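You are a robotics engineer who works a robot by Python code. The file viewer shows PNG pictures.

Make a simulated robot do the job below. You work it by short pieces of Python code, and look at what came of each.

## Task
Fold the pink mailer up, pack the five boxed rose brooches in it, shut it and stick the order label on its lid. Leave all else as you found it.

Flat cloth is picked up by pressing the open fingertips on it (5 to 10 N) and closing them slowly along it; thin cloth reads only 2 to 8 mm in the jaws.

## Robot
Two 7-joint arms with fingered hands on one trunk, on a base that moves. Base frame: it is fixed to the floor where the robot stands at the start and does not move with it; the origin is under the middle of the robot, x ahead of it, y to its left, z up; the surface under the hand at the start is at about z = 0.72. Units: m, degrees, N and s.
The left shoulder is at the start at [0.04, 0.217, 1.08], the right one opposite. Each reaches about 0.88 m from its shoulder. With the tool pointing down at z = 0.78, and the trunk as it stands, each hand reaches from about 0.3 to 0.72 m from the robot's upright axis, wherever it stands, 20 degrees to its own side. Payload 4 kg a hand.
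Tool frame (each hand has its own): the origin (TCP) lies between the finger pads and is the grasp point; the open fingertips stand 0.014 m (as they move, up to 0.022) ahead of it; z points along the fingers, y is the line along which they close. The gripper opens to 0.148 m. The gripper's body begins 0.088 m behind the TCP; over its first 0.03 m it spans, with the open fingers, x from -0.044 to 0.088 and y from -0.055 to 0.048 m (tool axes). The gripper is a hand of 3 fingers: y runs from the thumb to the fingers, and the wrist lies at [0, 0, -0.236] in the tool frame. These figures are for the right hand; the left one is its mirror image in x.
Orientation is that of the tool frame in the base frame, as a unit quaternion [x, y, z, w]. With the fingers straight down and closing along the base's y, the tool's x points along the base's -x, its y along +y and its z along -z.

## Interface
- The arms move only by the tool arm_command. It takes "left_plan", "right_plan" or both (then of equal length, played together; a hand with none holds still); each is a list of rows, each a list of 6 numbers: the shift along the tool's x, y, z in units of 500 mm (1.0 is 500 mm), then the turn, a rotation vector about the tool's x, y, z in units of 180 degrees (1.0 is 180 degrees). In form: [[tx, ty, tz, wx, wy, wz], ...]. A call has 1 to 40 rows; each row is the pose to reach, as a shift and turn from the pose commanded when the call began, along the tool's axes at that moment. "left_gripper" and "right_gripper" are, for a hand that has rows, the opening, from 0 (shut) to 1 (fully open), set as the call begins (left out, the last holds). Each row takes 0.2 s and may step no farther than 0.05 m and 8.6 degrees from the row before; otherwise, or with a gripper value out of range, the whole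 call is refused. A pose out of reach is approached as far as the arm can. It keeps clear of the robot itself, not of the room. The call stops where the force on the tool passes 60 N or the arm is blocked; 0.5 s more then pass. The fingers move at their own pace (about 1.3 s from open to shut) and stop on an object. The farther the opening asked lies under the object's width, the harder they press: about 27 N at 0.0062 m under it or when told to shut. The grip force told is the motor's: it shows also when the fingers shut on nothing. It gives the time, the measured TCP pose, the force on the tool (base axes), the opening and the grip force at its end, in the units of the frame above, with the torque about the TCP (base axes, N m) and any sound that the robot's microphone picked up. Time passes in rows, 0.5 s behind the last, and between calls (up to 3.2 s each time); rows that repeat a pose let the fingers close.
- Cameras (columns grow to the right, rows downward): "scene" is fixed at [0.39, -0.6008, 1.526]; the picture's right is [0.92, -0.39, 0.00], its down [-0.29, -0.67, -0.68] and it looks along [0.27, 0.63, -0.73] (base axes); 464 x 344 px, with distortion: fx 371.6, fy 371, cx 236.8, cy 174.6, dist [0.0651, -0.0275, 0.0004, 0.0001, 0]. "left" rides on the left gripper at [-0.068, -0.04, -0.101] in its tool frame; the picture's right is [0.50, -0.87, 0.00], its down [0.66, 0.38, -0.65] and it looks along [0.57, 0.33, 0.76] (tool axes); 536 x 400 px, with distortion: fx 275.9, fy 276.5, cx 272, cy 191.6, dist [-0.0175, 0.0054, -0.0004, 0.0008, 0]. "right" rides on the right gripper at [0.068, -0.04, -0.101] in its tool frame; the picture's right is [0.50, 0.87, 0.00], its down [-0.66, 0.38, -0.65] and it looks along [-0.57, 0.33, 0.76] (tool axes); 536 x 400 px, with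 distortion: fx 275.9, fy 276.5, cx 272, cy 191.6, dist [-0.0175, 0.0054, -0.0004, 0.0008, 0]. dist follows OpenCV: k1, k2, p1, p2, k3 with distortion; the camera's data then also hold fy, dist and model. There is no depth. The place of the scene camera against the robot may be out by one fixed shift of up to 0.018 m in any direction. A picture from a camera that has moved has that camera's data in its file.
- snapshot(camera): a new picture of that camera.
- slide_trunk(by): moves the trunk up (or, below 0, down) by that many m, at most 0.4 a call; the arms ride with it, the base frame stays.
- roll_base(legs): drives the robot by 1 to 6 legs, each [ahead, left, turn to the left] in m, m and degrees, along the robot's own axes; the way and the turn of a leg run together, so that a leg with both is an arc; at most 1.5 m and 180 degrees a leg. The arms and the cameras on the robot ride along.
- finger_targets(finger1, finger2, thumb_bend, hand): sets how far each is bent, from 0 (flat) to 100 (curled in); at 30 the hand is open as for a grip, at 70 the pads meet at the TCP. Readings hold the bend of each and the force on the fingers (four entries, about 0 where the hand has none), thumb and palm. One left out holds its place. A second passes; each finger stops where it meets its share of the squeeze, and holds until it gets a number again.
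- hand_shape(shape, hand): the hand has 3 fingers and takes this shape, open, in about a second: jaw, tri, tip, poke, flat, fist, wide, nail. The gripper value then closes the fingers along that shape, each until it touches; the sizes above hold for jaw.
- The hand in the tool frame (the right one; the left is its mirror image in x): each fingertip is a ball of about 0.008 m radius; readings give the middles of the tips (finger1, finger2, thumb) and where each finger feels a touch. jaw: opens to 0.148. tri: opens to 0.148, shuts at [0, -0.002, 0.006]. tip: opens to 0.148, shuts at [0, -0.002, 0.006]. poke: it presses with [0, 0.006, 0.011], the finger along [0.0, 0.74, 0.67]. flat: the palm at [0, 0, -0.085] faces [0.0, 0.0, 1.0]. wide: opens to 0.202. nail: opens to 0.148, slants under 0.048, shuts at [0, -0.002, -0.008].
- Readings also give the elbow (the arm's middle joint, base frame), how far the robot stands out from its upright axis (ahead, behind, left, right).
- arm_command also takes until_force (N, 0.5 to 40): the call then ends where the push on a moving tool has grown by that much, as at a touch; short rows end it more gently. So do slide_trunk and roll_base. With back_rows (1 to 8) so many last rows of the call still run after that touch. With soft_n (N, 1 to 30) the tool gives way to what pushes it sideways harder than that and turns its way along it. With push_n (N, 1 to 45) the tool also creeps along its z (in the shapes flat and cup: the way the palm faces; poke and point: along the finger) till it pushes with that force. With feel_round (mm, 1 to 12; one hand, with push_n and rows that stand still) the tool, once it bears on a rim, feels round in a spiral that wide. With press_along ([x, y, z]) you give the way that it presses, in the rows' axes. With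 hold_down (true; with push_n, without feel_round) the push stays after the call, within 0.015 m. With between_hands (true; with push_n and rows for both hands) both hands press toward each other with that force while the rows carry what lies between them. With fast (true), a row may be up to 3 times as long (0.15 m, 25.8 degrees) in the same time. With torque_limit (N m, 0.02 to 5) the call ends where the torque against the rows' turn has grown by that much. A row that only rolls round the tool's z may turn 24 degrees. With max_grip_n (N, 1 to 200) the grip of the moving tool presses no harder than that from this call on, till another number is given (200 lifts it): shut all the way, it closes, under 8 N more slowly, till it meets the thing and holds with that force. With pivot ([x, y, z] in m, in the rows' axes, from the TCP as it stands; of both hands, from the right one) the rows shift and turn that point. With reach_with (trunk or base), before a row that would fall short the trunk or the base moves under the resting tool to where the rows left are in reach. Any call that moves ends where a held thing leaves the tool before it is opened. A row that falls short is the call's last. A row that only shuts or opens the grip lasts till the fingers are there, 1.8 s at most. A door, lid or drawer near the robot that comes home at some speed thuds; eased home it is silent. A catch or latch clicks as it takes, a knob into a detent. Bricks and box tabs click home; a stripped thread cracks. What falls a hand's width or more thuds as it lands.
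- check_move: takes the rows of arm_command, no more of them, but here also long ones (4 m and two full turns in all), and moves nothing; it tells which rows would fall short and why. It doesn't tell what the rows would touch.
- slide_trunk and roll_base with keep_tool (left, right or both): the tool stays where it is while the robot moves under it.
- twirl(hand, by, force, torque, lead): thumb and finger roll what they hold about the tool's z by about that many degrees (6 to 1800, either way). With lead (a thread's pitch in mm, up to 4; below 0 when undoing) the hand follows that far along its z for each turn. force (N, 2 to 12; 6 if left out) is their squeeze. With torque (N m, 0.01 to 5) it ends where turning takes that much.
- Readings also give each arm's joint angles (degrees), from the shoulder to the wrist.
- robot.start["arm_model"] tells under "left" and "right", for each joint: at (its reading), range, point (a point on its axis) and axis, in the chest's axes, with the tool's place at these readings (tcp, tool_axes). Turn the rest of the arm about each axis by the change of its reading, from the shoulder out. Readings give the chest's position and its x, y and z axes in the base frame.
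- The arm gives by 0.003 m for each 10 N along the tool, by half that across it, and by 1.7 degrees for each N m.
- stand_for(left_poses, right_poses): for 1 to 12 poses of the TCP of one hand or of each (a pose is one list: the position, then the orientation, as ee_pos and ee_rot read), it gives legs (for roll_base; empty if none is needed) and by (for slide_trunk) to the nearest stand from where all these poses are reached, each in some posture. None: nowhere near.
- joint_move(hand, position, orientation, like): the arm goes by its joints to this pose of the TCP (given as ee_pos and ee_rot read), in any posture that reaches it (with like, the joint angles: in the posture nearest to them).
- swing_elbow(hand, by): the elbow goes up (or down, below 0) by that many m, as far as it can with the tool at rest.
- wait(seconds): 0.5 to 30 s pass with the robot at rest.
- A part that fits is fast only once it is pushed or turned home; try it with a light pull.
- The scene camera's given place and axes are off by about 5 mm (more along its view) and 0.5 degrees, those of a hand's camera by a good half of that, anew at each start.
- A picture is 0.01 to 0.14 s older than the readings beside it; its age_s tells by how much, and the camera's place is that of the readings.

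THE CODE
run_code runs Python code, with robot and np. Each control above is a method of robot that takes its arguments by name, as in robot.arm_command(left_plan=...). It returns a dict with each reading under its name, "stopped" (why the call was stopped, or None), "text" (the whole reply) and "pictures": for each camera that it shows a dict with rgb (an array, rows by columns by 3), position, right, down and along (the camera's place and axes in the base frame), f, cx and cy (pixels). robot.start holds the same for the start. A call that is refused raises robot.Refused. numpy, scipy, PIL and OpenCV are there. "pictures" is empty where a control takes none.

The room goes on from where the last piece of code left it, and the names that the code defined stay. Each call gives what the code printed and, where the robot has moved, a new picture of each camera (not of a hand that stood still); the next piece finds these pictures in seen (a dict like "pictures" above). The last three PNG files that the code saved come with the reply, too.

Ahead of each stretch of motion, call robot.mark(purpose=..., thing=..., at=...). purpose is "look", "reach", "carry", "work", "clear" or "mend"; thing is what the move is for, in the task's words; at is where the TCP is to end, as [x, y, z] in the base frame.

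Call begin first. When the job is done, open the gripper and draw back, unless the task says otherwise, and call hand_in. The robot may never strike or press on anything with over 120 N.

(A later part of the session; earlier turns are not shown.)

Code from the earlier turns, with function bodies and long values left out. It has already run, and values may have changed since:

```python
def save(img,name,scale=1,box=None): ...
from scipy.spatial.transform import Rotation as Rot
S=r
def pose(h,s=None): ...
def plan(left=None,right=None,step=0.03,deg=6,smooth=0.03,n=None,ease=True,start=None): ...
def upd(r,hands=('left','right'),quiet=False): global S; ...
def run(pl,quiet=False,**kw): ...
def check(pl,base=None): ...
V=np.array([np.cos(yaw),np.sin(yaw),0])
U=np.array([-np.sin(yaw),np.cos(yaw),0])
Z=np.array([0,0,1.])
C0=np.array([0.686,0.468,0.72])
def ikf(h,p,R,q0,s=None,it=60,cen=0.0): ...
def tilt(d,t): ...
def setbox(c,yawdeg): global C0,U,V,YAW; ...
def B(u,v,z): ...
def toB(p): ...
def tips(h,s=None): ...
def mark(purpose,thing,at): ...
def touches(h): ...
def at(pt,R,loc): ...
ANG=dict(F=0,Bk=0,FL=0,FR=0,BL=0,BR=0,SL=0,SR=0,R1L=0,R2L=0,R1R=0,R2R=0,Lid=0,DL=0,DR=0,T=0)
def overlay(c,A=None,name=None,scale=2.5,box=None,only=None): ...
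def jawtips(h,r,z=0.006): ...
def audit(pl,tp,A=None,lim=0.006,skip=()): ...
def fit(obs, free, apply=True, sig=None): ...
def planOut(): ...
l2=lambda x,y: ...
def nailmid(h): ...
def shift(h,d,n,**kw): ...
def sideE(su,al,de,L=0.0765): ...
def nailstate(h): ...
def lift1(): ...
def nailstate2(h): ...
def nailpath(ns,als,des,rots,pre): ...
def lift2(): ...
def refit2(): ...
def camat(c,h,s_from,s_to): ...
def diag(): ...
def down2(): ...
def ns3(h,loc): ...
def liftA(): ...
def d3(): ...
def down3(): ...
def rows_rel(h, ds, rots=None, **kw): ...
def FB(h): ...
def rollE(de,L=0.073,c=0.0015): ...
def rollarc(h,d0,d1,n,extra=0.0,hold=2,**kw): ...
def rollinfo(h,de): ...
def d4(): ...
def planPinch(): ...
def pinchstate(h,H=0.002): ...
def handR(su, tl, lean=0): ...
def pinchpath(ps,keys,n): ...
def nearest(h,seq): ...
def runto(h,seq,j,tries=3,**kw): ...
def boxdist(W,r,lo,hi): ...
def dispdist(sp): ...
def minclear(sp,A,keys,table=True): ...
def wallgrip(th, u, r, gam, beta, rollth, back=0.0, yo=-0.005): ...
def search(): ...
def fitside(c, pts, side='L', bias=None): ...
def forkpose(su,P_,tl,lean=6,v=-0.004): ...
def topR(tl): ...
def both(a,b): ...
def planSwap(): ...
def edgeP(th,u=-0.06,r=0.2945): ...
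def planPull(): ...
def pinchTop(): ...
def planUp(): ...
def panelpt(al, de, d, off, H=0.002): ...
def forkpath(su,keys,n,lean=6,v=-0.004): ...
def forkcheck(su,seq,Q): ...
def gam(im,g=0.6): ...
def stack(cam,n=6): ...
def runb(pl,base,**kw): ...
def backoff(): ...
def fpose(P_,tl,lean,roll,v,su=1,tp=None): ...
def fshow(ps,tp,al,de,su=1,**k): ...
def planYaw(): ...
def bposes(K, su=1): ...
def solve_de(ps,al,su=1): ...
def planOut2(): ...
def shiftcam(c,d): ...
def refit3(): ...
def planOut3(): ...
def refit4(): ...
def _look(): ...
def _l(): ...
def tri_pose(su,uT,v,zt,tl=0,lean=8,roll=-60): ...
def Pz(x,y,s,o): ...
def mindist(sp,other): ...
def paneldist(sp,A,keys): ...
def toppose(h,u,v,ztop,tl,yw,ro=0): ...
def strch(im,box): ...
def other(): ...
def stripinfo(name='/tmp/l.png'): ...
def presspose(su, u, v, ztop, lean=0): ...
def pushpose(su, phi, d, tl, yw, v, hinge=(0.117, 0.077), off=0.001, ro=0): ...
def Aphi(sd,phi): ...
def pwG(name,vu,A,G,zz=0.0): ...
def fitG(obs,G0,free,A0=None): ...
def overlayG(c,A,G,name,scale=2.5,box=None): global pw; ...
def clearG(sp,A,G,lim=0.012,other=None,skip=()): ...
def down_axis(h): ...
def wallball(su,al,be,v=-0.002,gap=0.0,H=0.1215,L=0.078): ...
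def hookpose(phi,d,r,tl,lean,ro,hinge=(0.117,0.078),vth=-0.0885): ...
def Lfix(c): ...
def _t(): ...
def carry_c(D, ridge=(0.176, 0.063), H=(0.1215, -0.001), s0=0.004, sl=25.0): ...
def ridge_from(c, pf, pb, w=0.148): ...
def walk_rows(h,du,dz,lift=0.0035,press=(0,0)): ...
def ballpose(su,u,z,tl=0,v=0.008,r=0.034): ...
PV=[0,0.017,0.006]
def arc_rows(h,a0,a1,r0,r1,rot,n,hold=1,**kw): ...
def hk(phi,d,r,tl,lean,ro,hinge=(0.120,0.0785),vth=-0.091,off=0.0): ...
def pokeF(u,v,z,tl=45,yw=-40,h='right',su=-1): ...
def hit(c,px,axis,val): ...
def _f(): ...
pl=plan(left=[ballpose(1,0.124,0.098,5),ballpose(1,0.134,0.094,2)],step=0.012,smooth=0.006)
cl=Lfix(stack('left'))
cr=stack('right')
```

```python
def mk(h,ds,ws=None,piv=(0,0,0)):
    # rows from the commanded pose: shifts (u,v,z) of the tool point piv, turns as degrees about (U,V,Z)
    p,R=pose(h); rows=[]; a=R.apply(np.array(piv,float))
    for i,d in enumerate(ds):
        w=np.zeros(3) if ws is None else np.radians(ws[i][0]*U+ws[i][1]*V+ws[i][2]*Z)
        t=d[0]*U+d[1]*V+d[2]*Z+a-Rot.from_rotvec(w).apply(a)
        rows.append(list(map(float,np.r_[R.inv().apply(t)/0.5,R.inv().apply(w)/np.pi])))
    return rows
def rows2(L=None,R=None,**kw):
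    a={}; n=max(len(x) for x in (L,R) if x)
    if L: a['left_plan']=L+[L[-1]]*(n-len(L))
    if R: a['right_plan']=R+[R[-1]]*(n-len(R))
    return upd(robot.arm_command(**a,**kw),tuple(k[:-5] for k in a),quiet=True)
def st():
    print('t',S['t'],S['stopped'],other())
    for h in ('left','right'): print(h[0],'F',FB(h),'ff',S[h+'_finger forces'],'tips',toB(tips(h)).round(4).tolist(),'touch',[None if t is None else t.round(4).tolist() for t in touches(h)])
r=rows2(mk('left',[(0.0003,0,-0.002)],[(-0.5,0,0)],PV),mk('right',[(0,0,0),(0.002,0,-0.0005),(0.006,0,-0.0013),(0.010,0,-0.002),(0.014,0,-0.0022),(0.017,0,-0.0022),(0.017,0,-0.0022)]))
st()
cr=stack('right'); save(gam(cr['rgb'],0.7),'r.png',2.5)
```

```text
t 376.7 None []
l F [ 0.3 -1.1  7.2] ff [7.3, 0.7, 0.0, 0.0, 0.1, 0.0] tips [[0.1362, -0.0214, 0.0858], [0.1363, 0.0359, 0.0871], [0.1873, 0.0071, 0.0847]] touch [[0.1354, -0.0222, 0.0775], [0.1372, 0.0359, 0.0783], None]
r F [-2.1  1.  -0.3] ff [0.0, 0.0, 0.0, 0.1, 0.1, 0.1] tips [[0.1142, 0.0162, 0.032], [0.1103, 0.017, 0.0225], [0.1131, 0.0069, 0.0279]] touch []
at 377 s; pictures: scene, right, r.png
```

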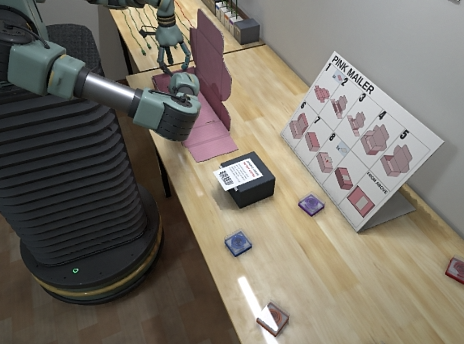

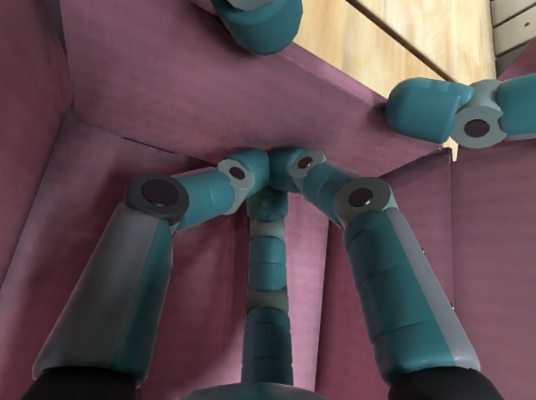

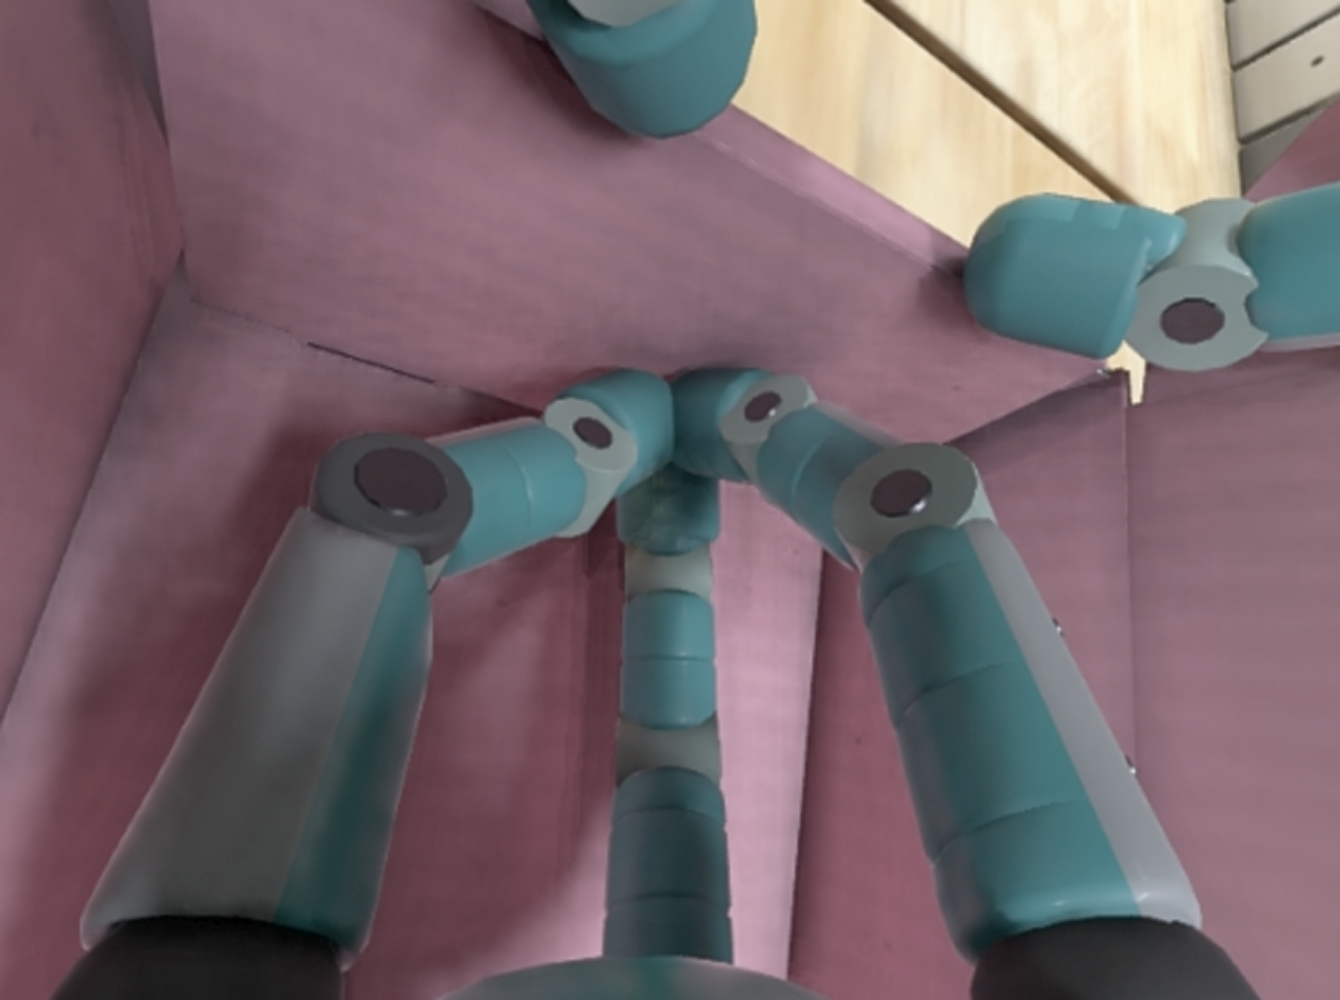

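```python
cl=Lfix(stack('left')); save(gam(cl['rgb'],0.8),'a.png',3,(0,0,400,330)); cs=stack('scene'); overlay(cs,None,'s.png',6,(110,0,310,180))
P=lambda x,y:Pz(x,y,2.5,(0,0))
for nm,px in (('tab a',(308,344)),('tab b',(435,382)),('corner',(190,299))): print(nm,hit(cr,P(*px),2,0.0))
for nm,px in (('ridge',(700,135)),('ridge',(935,268)),('outer',(738,105)),('outer',(970,247))): print(nm,hit(cr,P(*px),2,0.077))
```

```text
tab a [ 0.1151 -0.0523  0.    ]
tab b [ 0.1156 -0.0289  0.    ]
corner [ 0.1164 -0.0716  0.    ]
ridge [ 0.1286 -0.0158  0.077 ]
ridge [0.1292 0.0254 0.077 ]
outer [ 0.136  -0.0113  0.077 ]
outer [0.1364 0.033  0.077 ]
at 377 s; pictures: a.png, s.png
```

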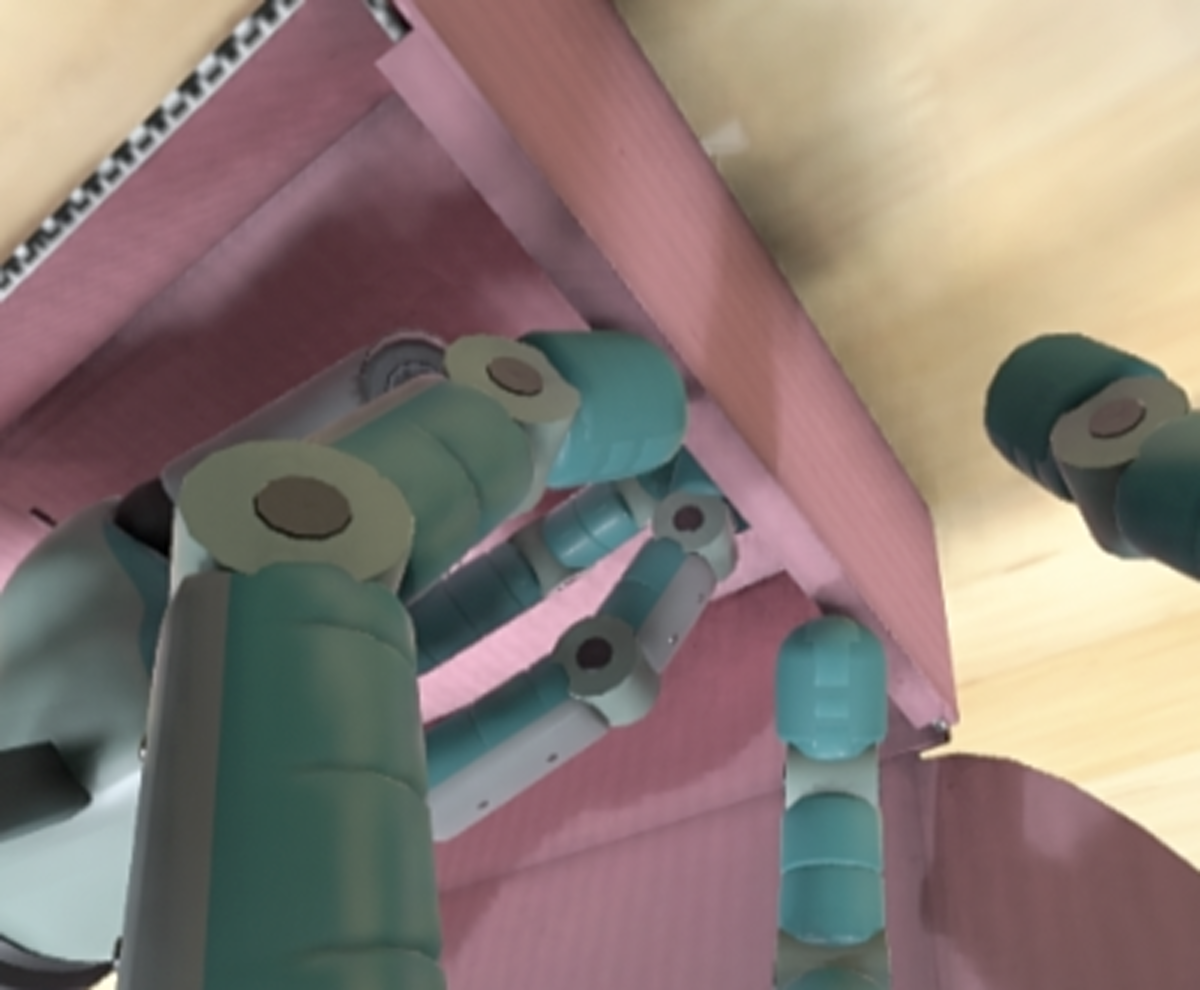

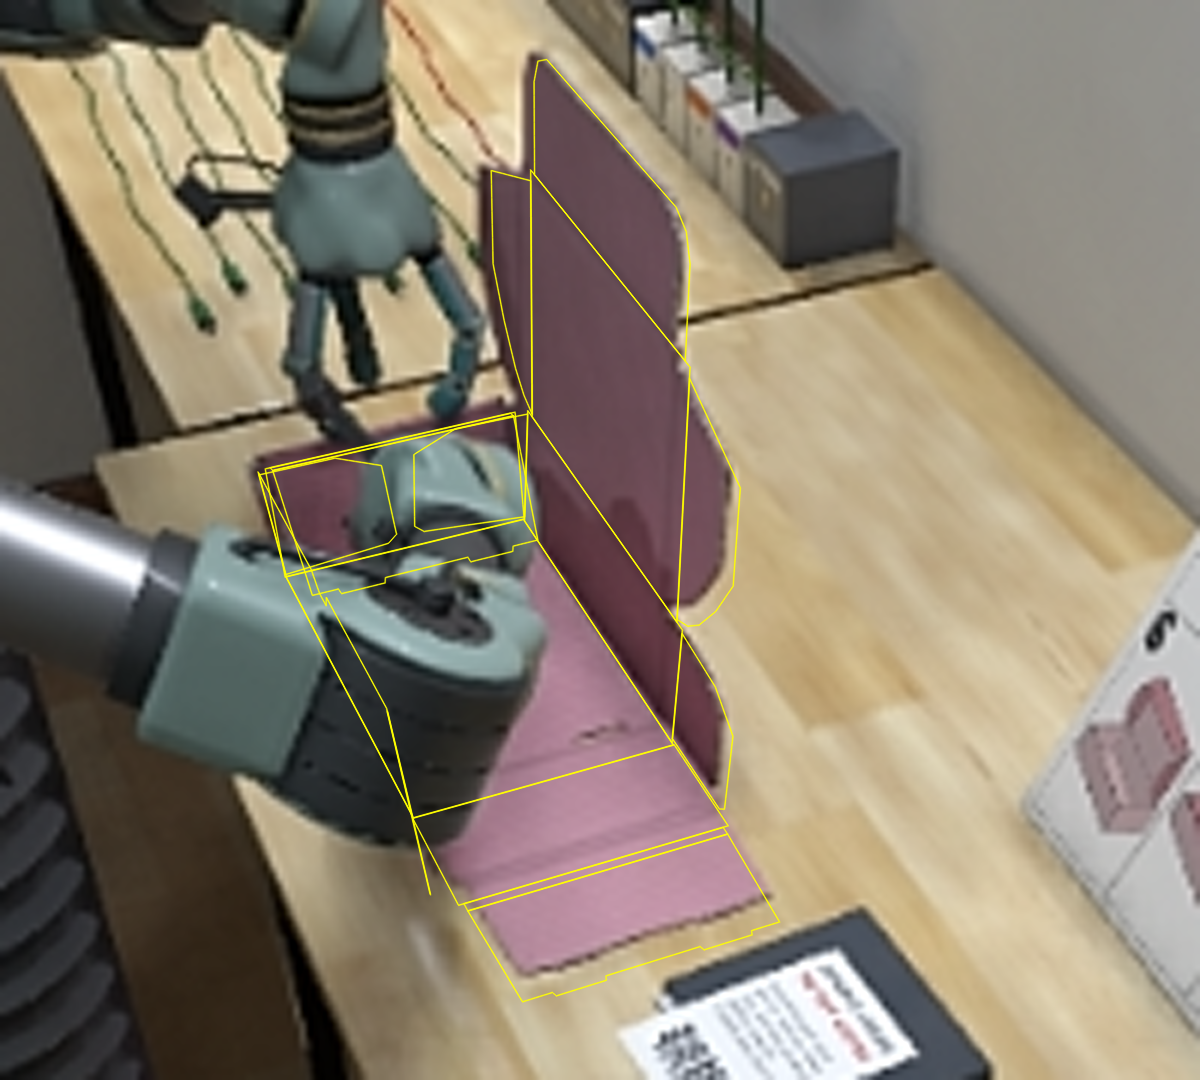

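```python
r=rows2(mk('left',[(-0.0008,0,-0.0005),(-0.0015,0,-0.0005)],[(0.2,0,0)]*2,PV),mk('right',[(0.002,0,0.0003),(0.005,0,0.0005),(0.008,0,0.0005),(0.010,0,0.0005),(0.010,0,0.0005)]))
st()
cr=stack('right'); save(gam(cr['rgb'],0.7),'r.png',2.5)
cl=Lfix(stack('left')); save(gam(cl['rgb'],0.8),'a.png',3,(0,0,400,330))
```

```text
t 379.3 None []
l F [-0.1  0.1 -0.1] ff [0.0, 0.0, 0.0, 0.1, 0.0, 0.0] tips [[0.1323, -0.0226, 0.0828], [0.1337, 0.0368, 0.0834], [0.1854, 0.0073, 0.0811]] touch []
r F [-0.6 -0.2  0.2] ff [0.0, 0.0, 0.0, 0.1, 0.1, 0.1] tips [[0.1279, 0.0147, 0.0324], [0.1219, 0.0156, 0.0229], [0.1247, 0.0055, 0.0283]] touch []
at 380 s; pictures: scene, right, left, r.png, a.png
```

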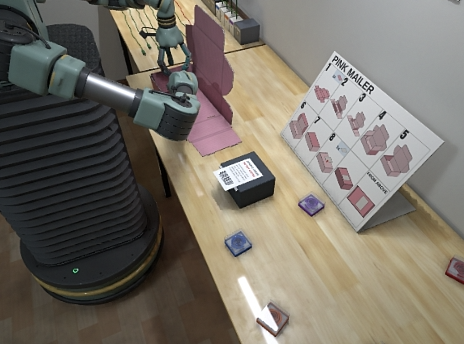

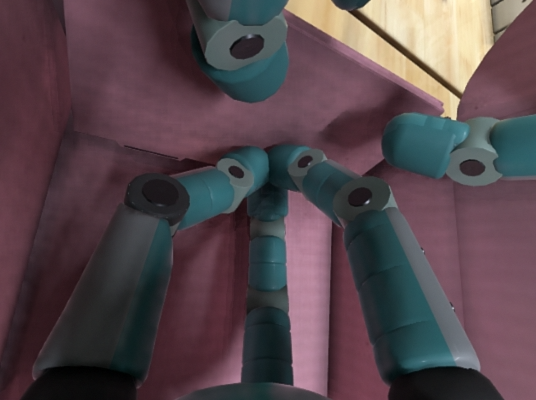

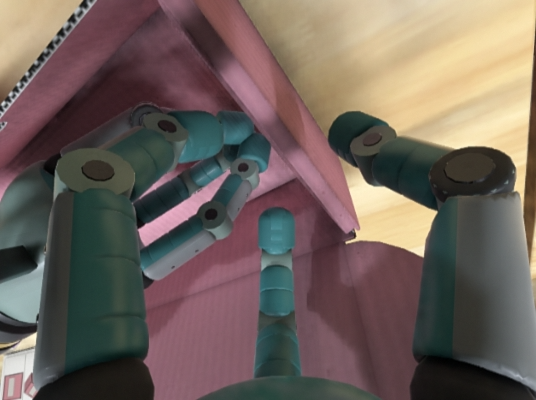

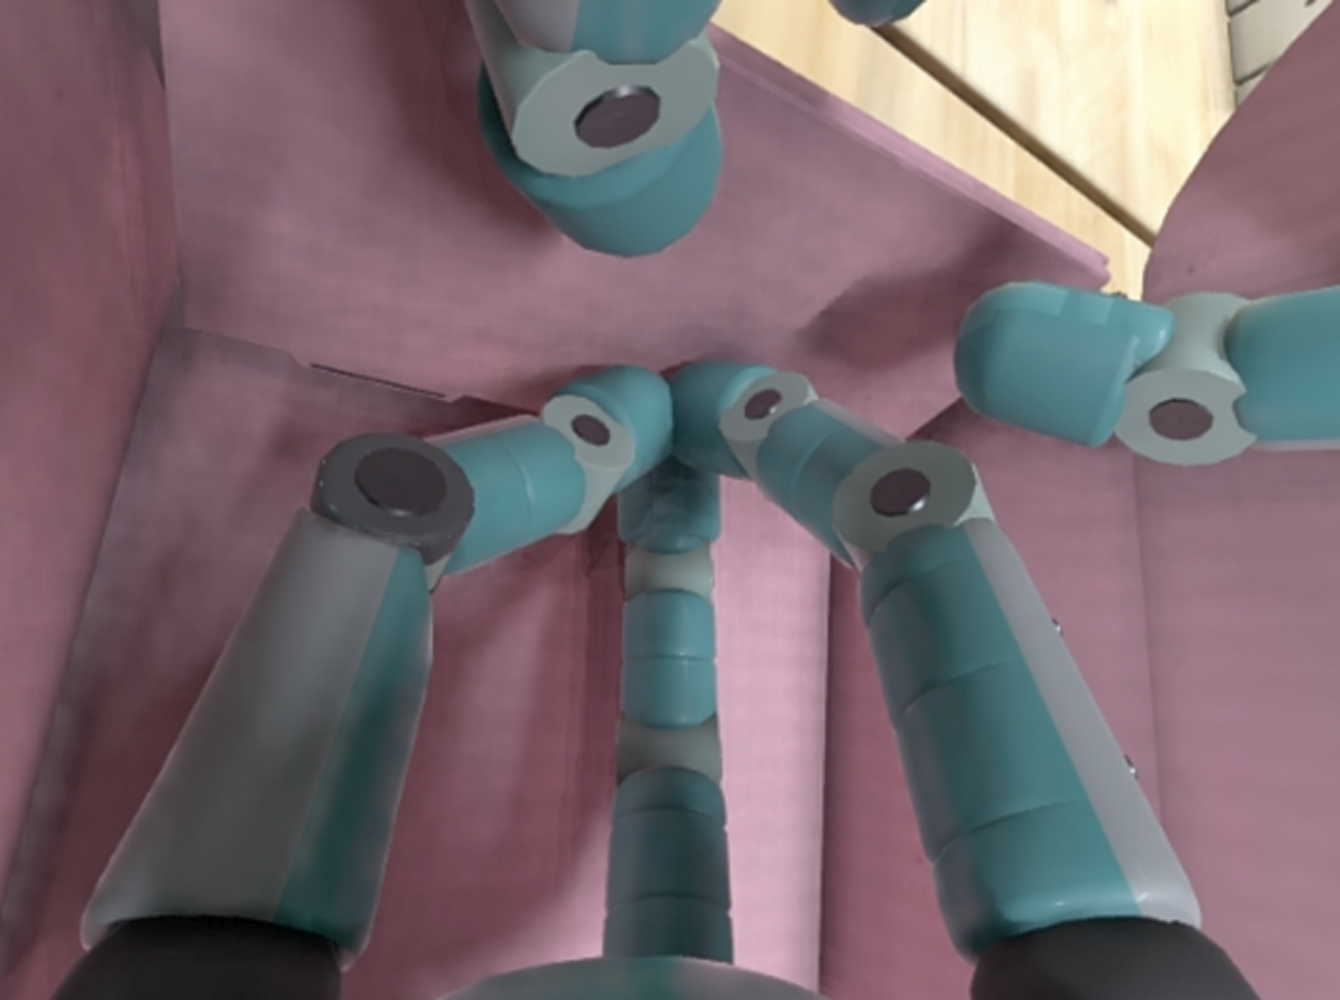

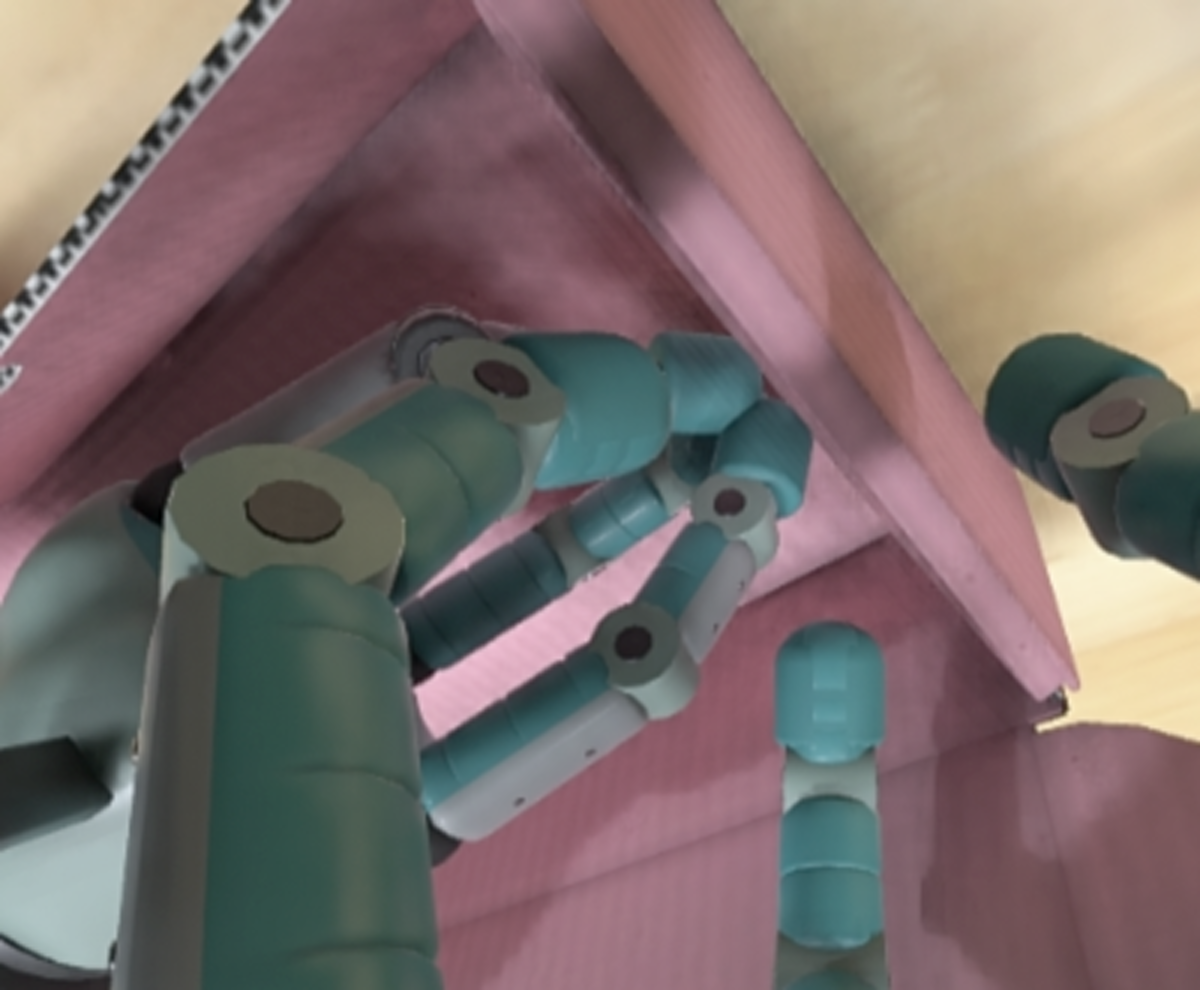

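```python
def _f():
    l=lambda x,y:Pz(x,y,3,(0,0)); zz=-0.0018; top=[(-0.077,0.1955),(0.077,0.1955)]; bot=[(-0.077,0.1205),(0.077,0.1205)]
    obs=[(cl,l(1038,702),'R1L',(0.074,0.2015),zz),(cl,l(472,0),'R1L',[(-0.074,0.2015),(0.074,0.2015)],zz),(cl,l(1080,688),'SL',(0.077,0.1955),zz),(cl,l(580,0),'SL',top,zz),
      (cl,l(718,0),'SL',bot,zz),(cl,l(980,400),'SL',bot,zz),
      (cl,l(50,462),'base',[(-0.0765,0),(-0.0765,0.1)]),(cl,l(470,35),'base',[(-0.0765,0),(-0.0765,0.1)]),(cl,l(740,606),'base',[(0.0765,0),(0.0765,0.1)]),(cl,l(885,537),'base',[(0.0765,0),(0.0765,0.1)])]
    fit(obs,['SL','R1L','x','y','yaw'],apply=True)
    setbox(C0[:2]-0.0058*U[:2],YAW)
    for nm,px,z in (('bottom',(980,400),-0.0005),('bottom',(718,0),-0.0005),('back top',(1080,688),0.076),('top',(580,0),0.076),('ridge f',(472,0),0.078),('ridge b',(1038,702),0.078)): print(nm,hit(cl,l(*px),2,z))
    P=lambda x,y:Pz(x,y,2.5,(0,0))
    for nm,px in (('tab a',(310,364)),('tab b',(446,397)),('corner',(184,326))): print(nm,hit(cr,P(*px),2,0.006))
    for nm,px in (('ridge',(722,62)),('ridge',(1108,280))): print(nm,hit(cr,P(*px),2,0.078))
_f()
ANG.update(R1L=75,R2L=77); print(C0,YAW,toB(tips('left')).round(4),toB(tips('right')).round(4))
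cs=stack('scene'); overlay(cs,None,'s.png',6,(110,0,310,180))
```

```text
fit [0.6569 0.4925] 6.69 {'SL': 90.7, 'R1L': 81.1} res [ 0.1 -0.5  2.1 -1.3 -0.8 -1.6  0.7 -0.9 -1.   0.5 -1.6 -0.5]
bottom [ 0.1287  0.0512 -0.0005]
bottom [ 0.1275 -0.0529 -0.0005]
back top [0.1278 0.077  0.076 ]
top [ 0.1281 -0.0644  0.076 ]
ridge f [ 0.1188 -0.0712  0.078 ]
ridge b [0.1195 0.0739 0.078 ]
tab a [ 0.0853 -0.0524  0.006 ]
tab b [ 0.085  -0.0289  0.006 ]
corner [ 0.0868 -0.0713  0.006 ]
ridge [ 0.1108 -0.0152  0.078 ]
ridge [0.1106 0.0672 0.078 ]
[0.6576 0.4868 0.722 ] 6.6943736404912055 [[ 0.0959 -0.0236  0.0828]
 [ 0.0924  0.0357  0.0834]
 [ 0.1464  0.0106  0.0811]] [[0.0884 0.0132 0.0324]
 [0.0824 0.0136 0.0229]
 [0.086  0.0037 0.0283]]
at 380 s; pictures: s.png
```

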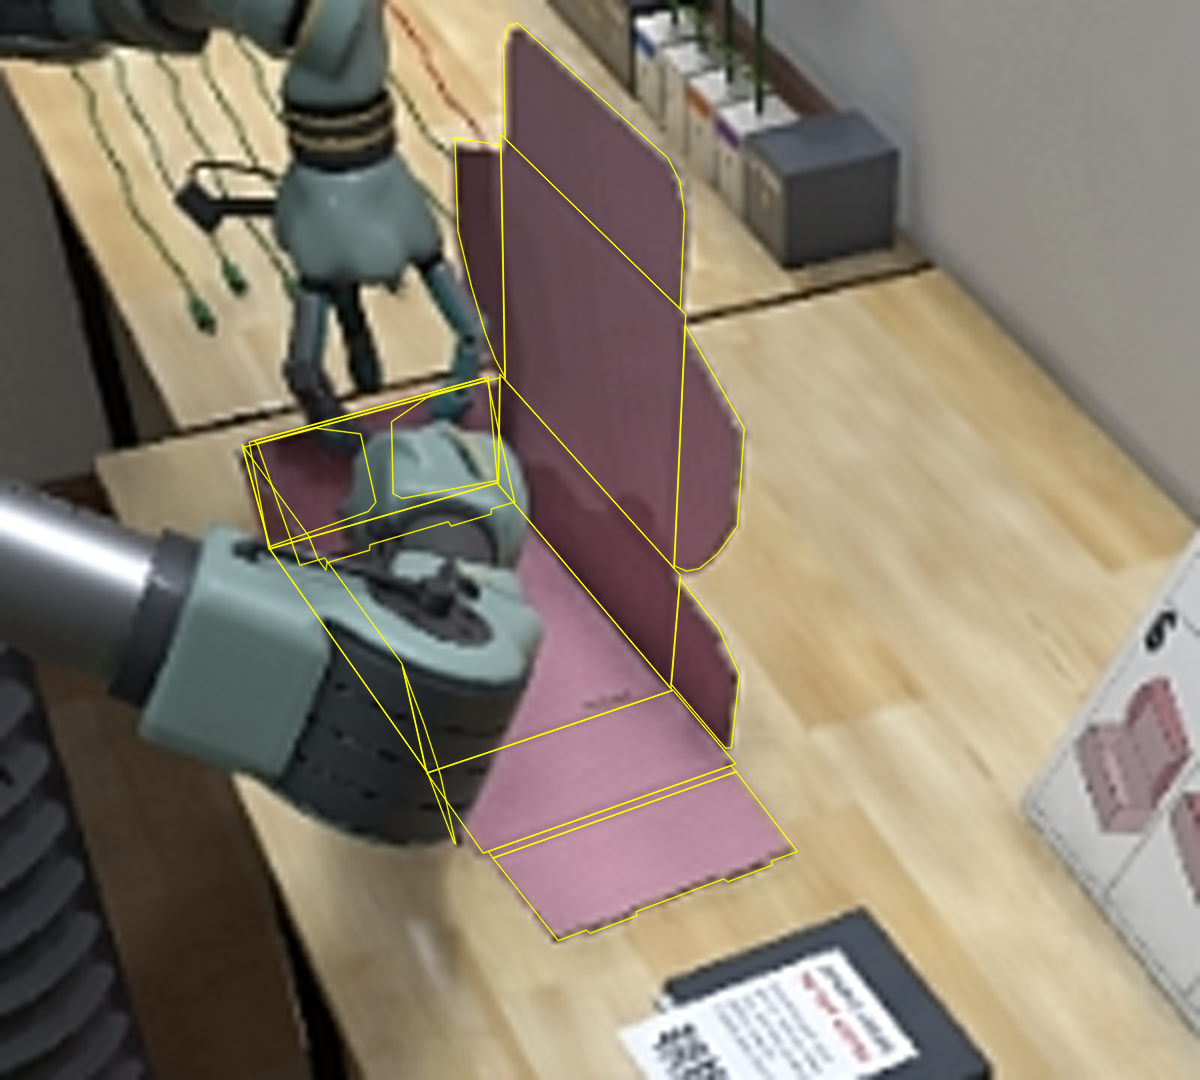

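```python
def k2(su,u,z,tl=49,v=0.012,r=0.016): return at(B(su*u,v,z),tilt(-su*U,tl),(0,0.5*r,0.006))
def _f():
    w=[ballpose(1,0.097,0.094,3,0.007),ballpose(1,0.118,0.100,10,0.009)]
    p1=plan(left=w,step=0.014,smooth=0.008)
    p2=plan(left=[k2(1,0.130,0.099,30),k2(1,0.128,0.092),k2(1,0.1245,0.0895)],start={'left':p1['left'][-1]},step=0.02,deg=7,smooth=0.006)
    A=dict(ANG,R1L=78,R2L=82)
    audit(p1,{},A,0.006); audit(p2,{'left':jawtips('left',0.016)},A,0.012)
    check({'left':p1['left']+p2['left']})
    P=p2['left'][-1]; print(toB(P[0]+P[1].apply(jawtips('left',0.016))).round(4),ikf('left',*P,np.array(S['left_joint angles']),S))
    return p1,p2
pK1,pK2=_f()
```

```text
audit 3 rows:
  0 l: f1-prox:other cam=19
  1 l: f1-prox:other cam=32
audit 6 rows:
  4 l: f1-tip:R1L=10 f2-tip:R1L=10 f1-tip:SL=11 f2-tip:SL=11
  5 l: f1-tip:R1L=5 f2-tip:R1L=5 f1-tip:SL=6 f2-tip:SL=6 f1-tip:R2L=8 f2-tip:R2L=8 f2-tip:BL=10 th-tip:SL=10 th-tip:R1L=12
every row is in reach
left fingertips at the last pose, as now bent (base frame): [[0.625, 0.603, 0.818], [0.685, 0.611, 0.818], [0.651, 0.641, 0.778]]
[[ 0.1245 -0.0019  0.0895]
 [ 0.1245  0.0259  0.0895]
 [ 0.1402  0.012   0.0714]] (array([  25.7074,   35.4309,  -18.92  ,  104.7842,  115.1762, -101.4046,
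        -18.2066]), np.float64(6.503020651000221e-07))
at 380 s; pictures: scene
```

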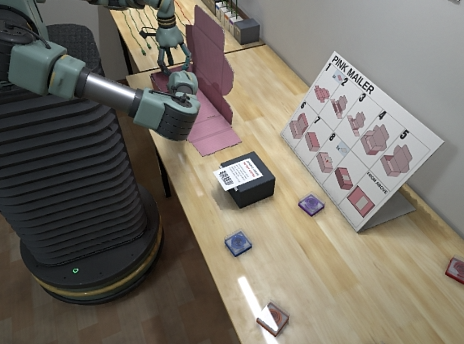

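```python
mark('mend','left side wall of the pink mailer',pK2['left'][-1][0])
r=run(pK1,quiet=True)
if not r['stopped']:
    p2=plan(left=[k2(1,0.130,0.099,30),k2(1,0.128,0.092),k2(1,0.1245,0.0895)],step=0.02,deg=7,smooth=0.006)
    r=run(p2,quiet=True,left_gripper=0.108)
st()
cr=stack('right'); save(gam(cr['rgb'],0.7),'r.png',2.5)
cl=Lfix(stack('left')); save(gam(cl['rgb'],0.8),'a.png',2.5)
```

```text
t 382.7 None []
l F [ 0.5 -0.3  0.6] ff [0.1, 0.0, 0.0, 0.0, 0.0, 0.0] tips [[0.1268, -0.0026, 0.0868], [0.1265, 0.0255, 0.0879], [0.1422, 0.0115, 0.0693]] touch []
r F [-0.6  0.   0.7] ff [0.1, 0.0, 0.0, 0.0, 0.0, 0.1] tips [[0.0887, 0.0132, 0.0324], [0.0827, 0.0136, 0.0229], [0.0868, 0.0031, 0.0274]] touch []
at 383 s; pictures: scene, left, r.png, a.png
```

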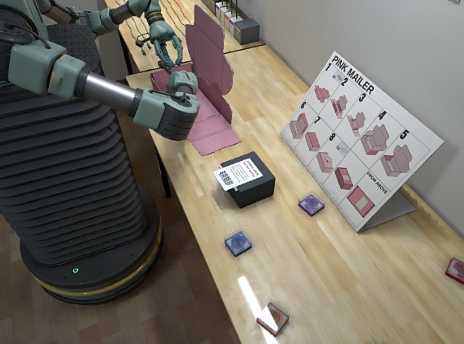

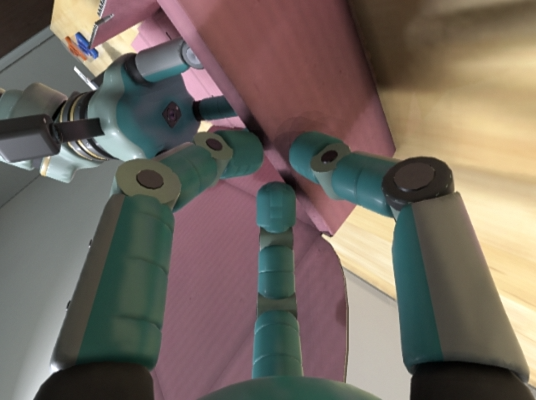

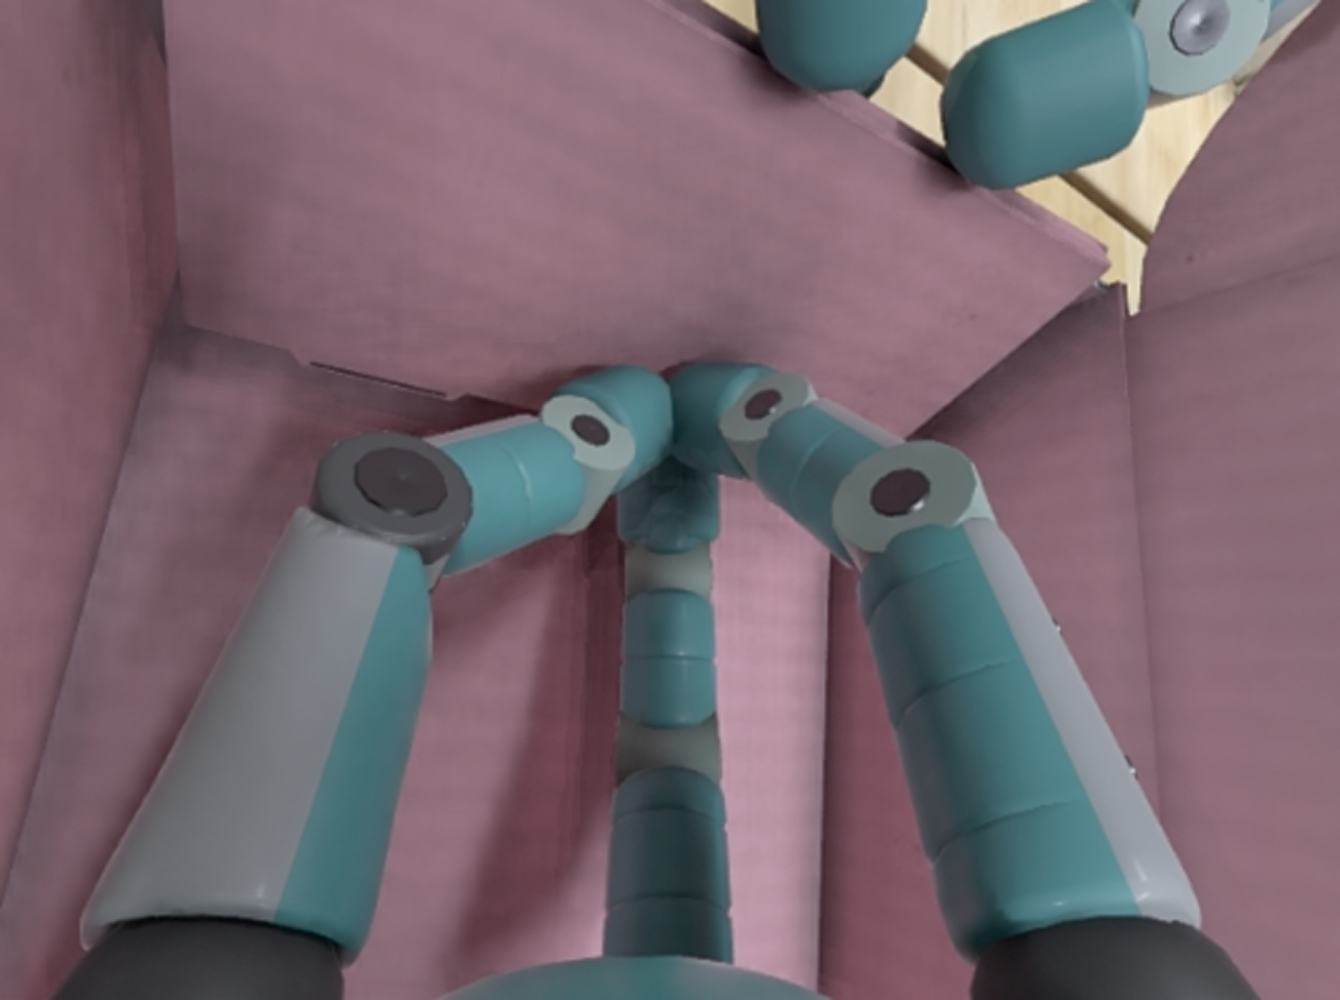

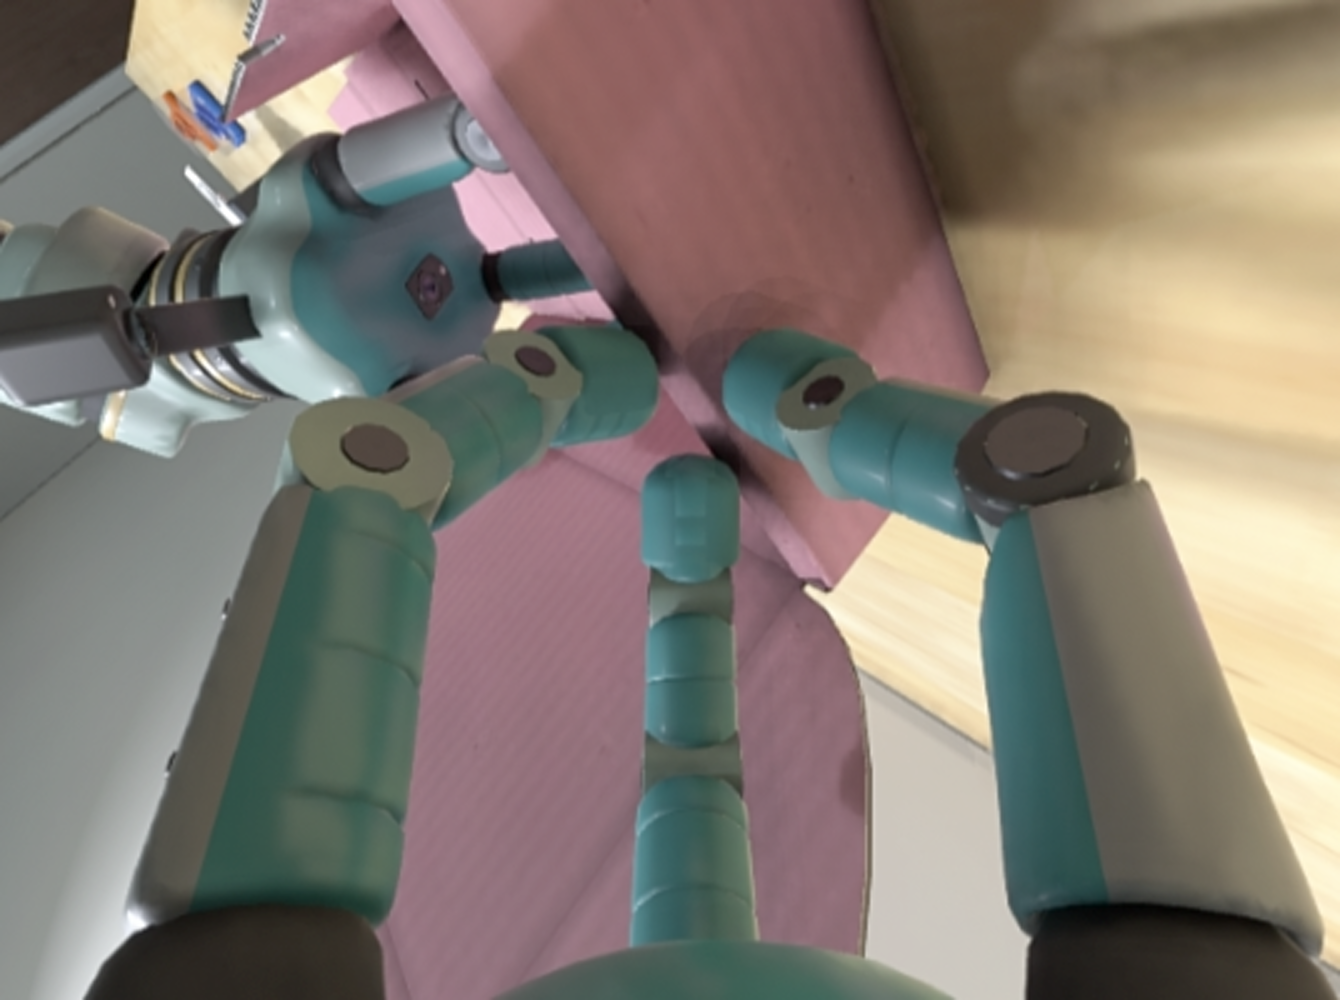

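```python
mark('work','left inner wall of the pink mailer',pose('right')[0]+U*0.017)
r=rows2(mk('left',[(-0.002,0,0.002),(-0.004,0,0.0025),(-0.005,0,0.0025)]),mk('right',[(0,0,0),(0.002,0,-0.0003),(0.006,0,-0.001),(0.010,0,-0.0015),(0.014,0,-0.0018),(0.016,0,-0.0018),(0.016,0,-0.0018)]))
st()
cr=stack('right'); save(gam(cr['rgb'],0.7),'r.png',2.5)
cl=Lfix(stack('left')); save(gam(cl['rgb'],0.8),'a.png',2.5)
```

```text
t 384.5 None []
l F [ 0.6  0.5 -0.2] ff [0.0, 0.0, 0.0, 0.1, 1.0, 0.1] tips [[0.1211, -0.0015, 0.0903], [0.1209, 0.0266, 0.0915], [0.1365, 0.0126, 0.0729]] touch [None, None, [0.1299, 0.0123, 0.0729]]
r F [-1.4 -0.2  0.3] ff [0.0, 0.0, 0.0, 0.1, 0.0, 0.1] tips [[0.1031, 0.0132, 0.0291], [0.0971, 0.0136, 0.0196], [0.1012, 0.0031, 0.0241]] touch []
at 385 s; pictures: scene, right, left, r.png, a.png
```

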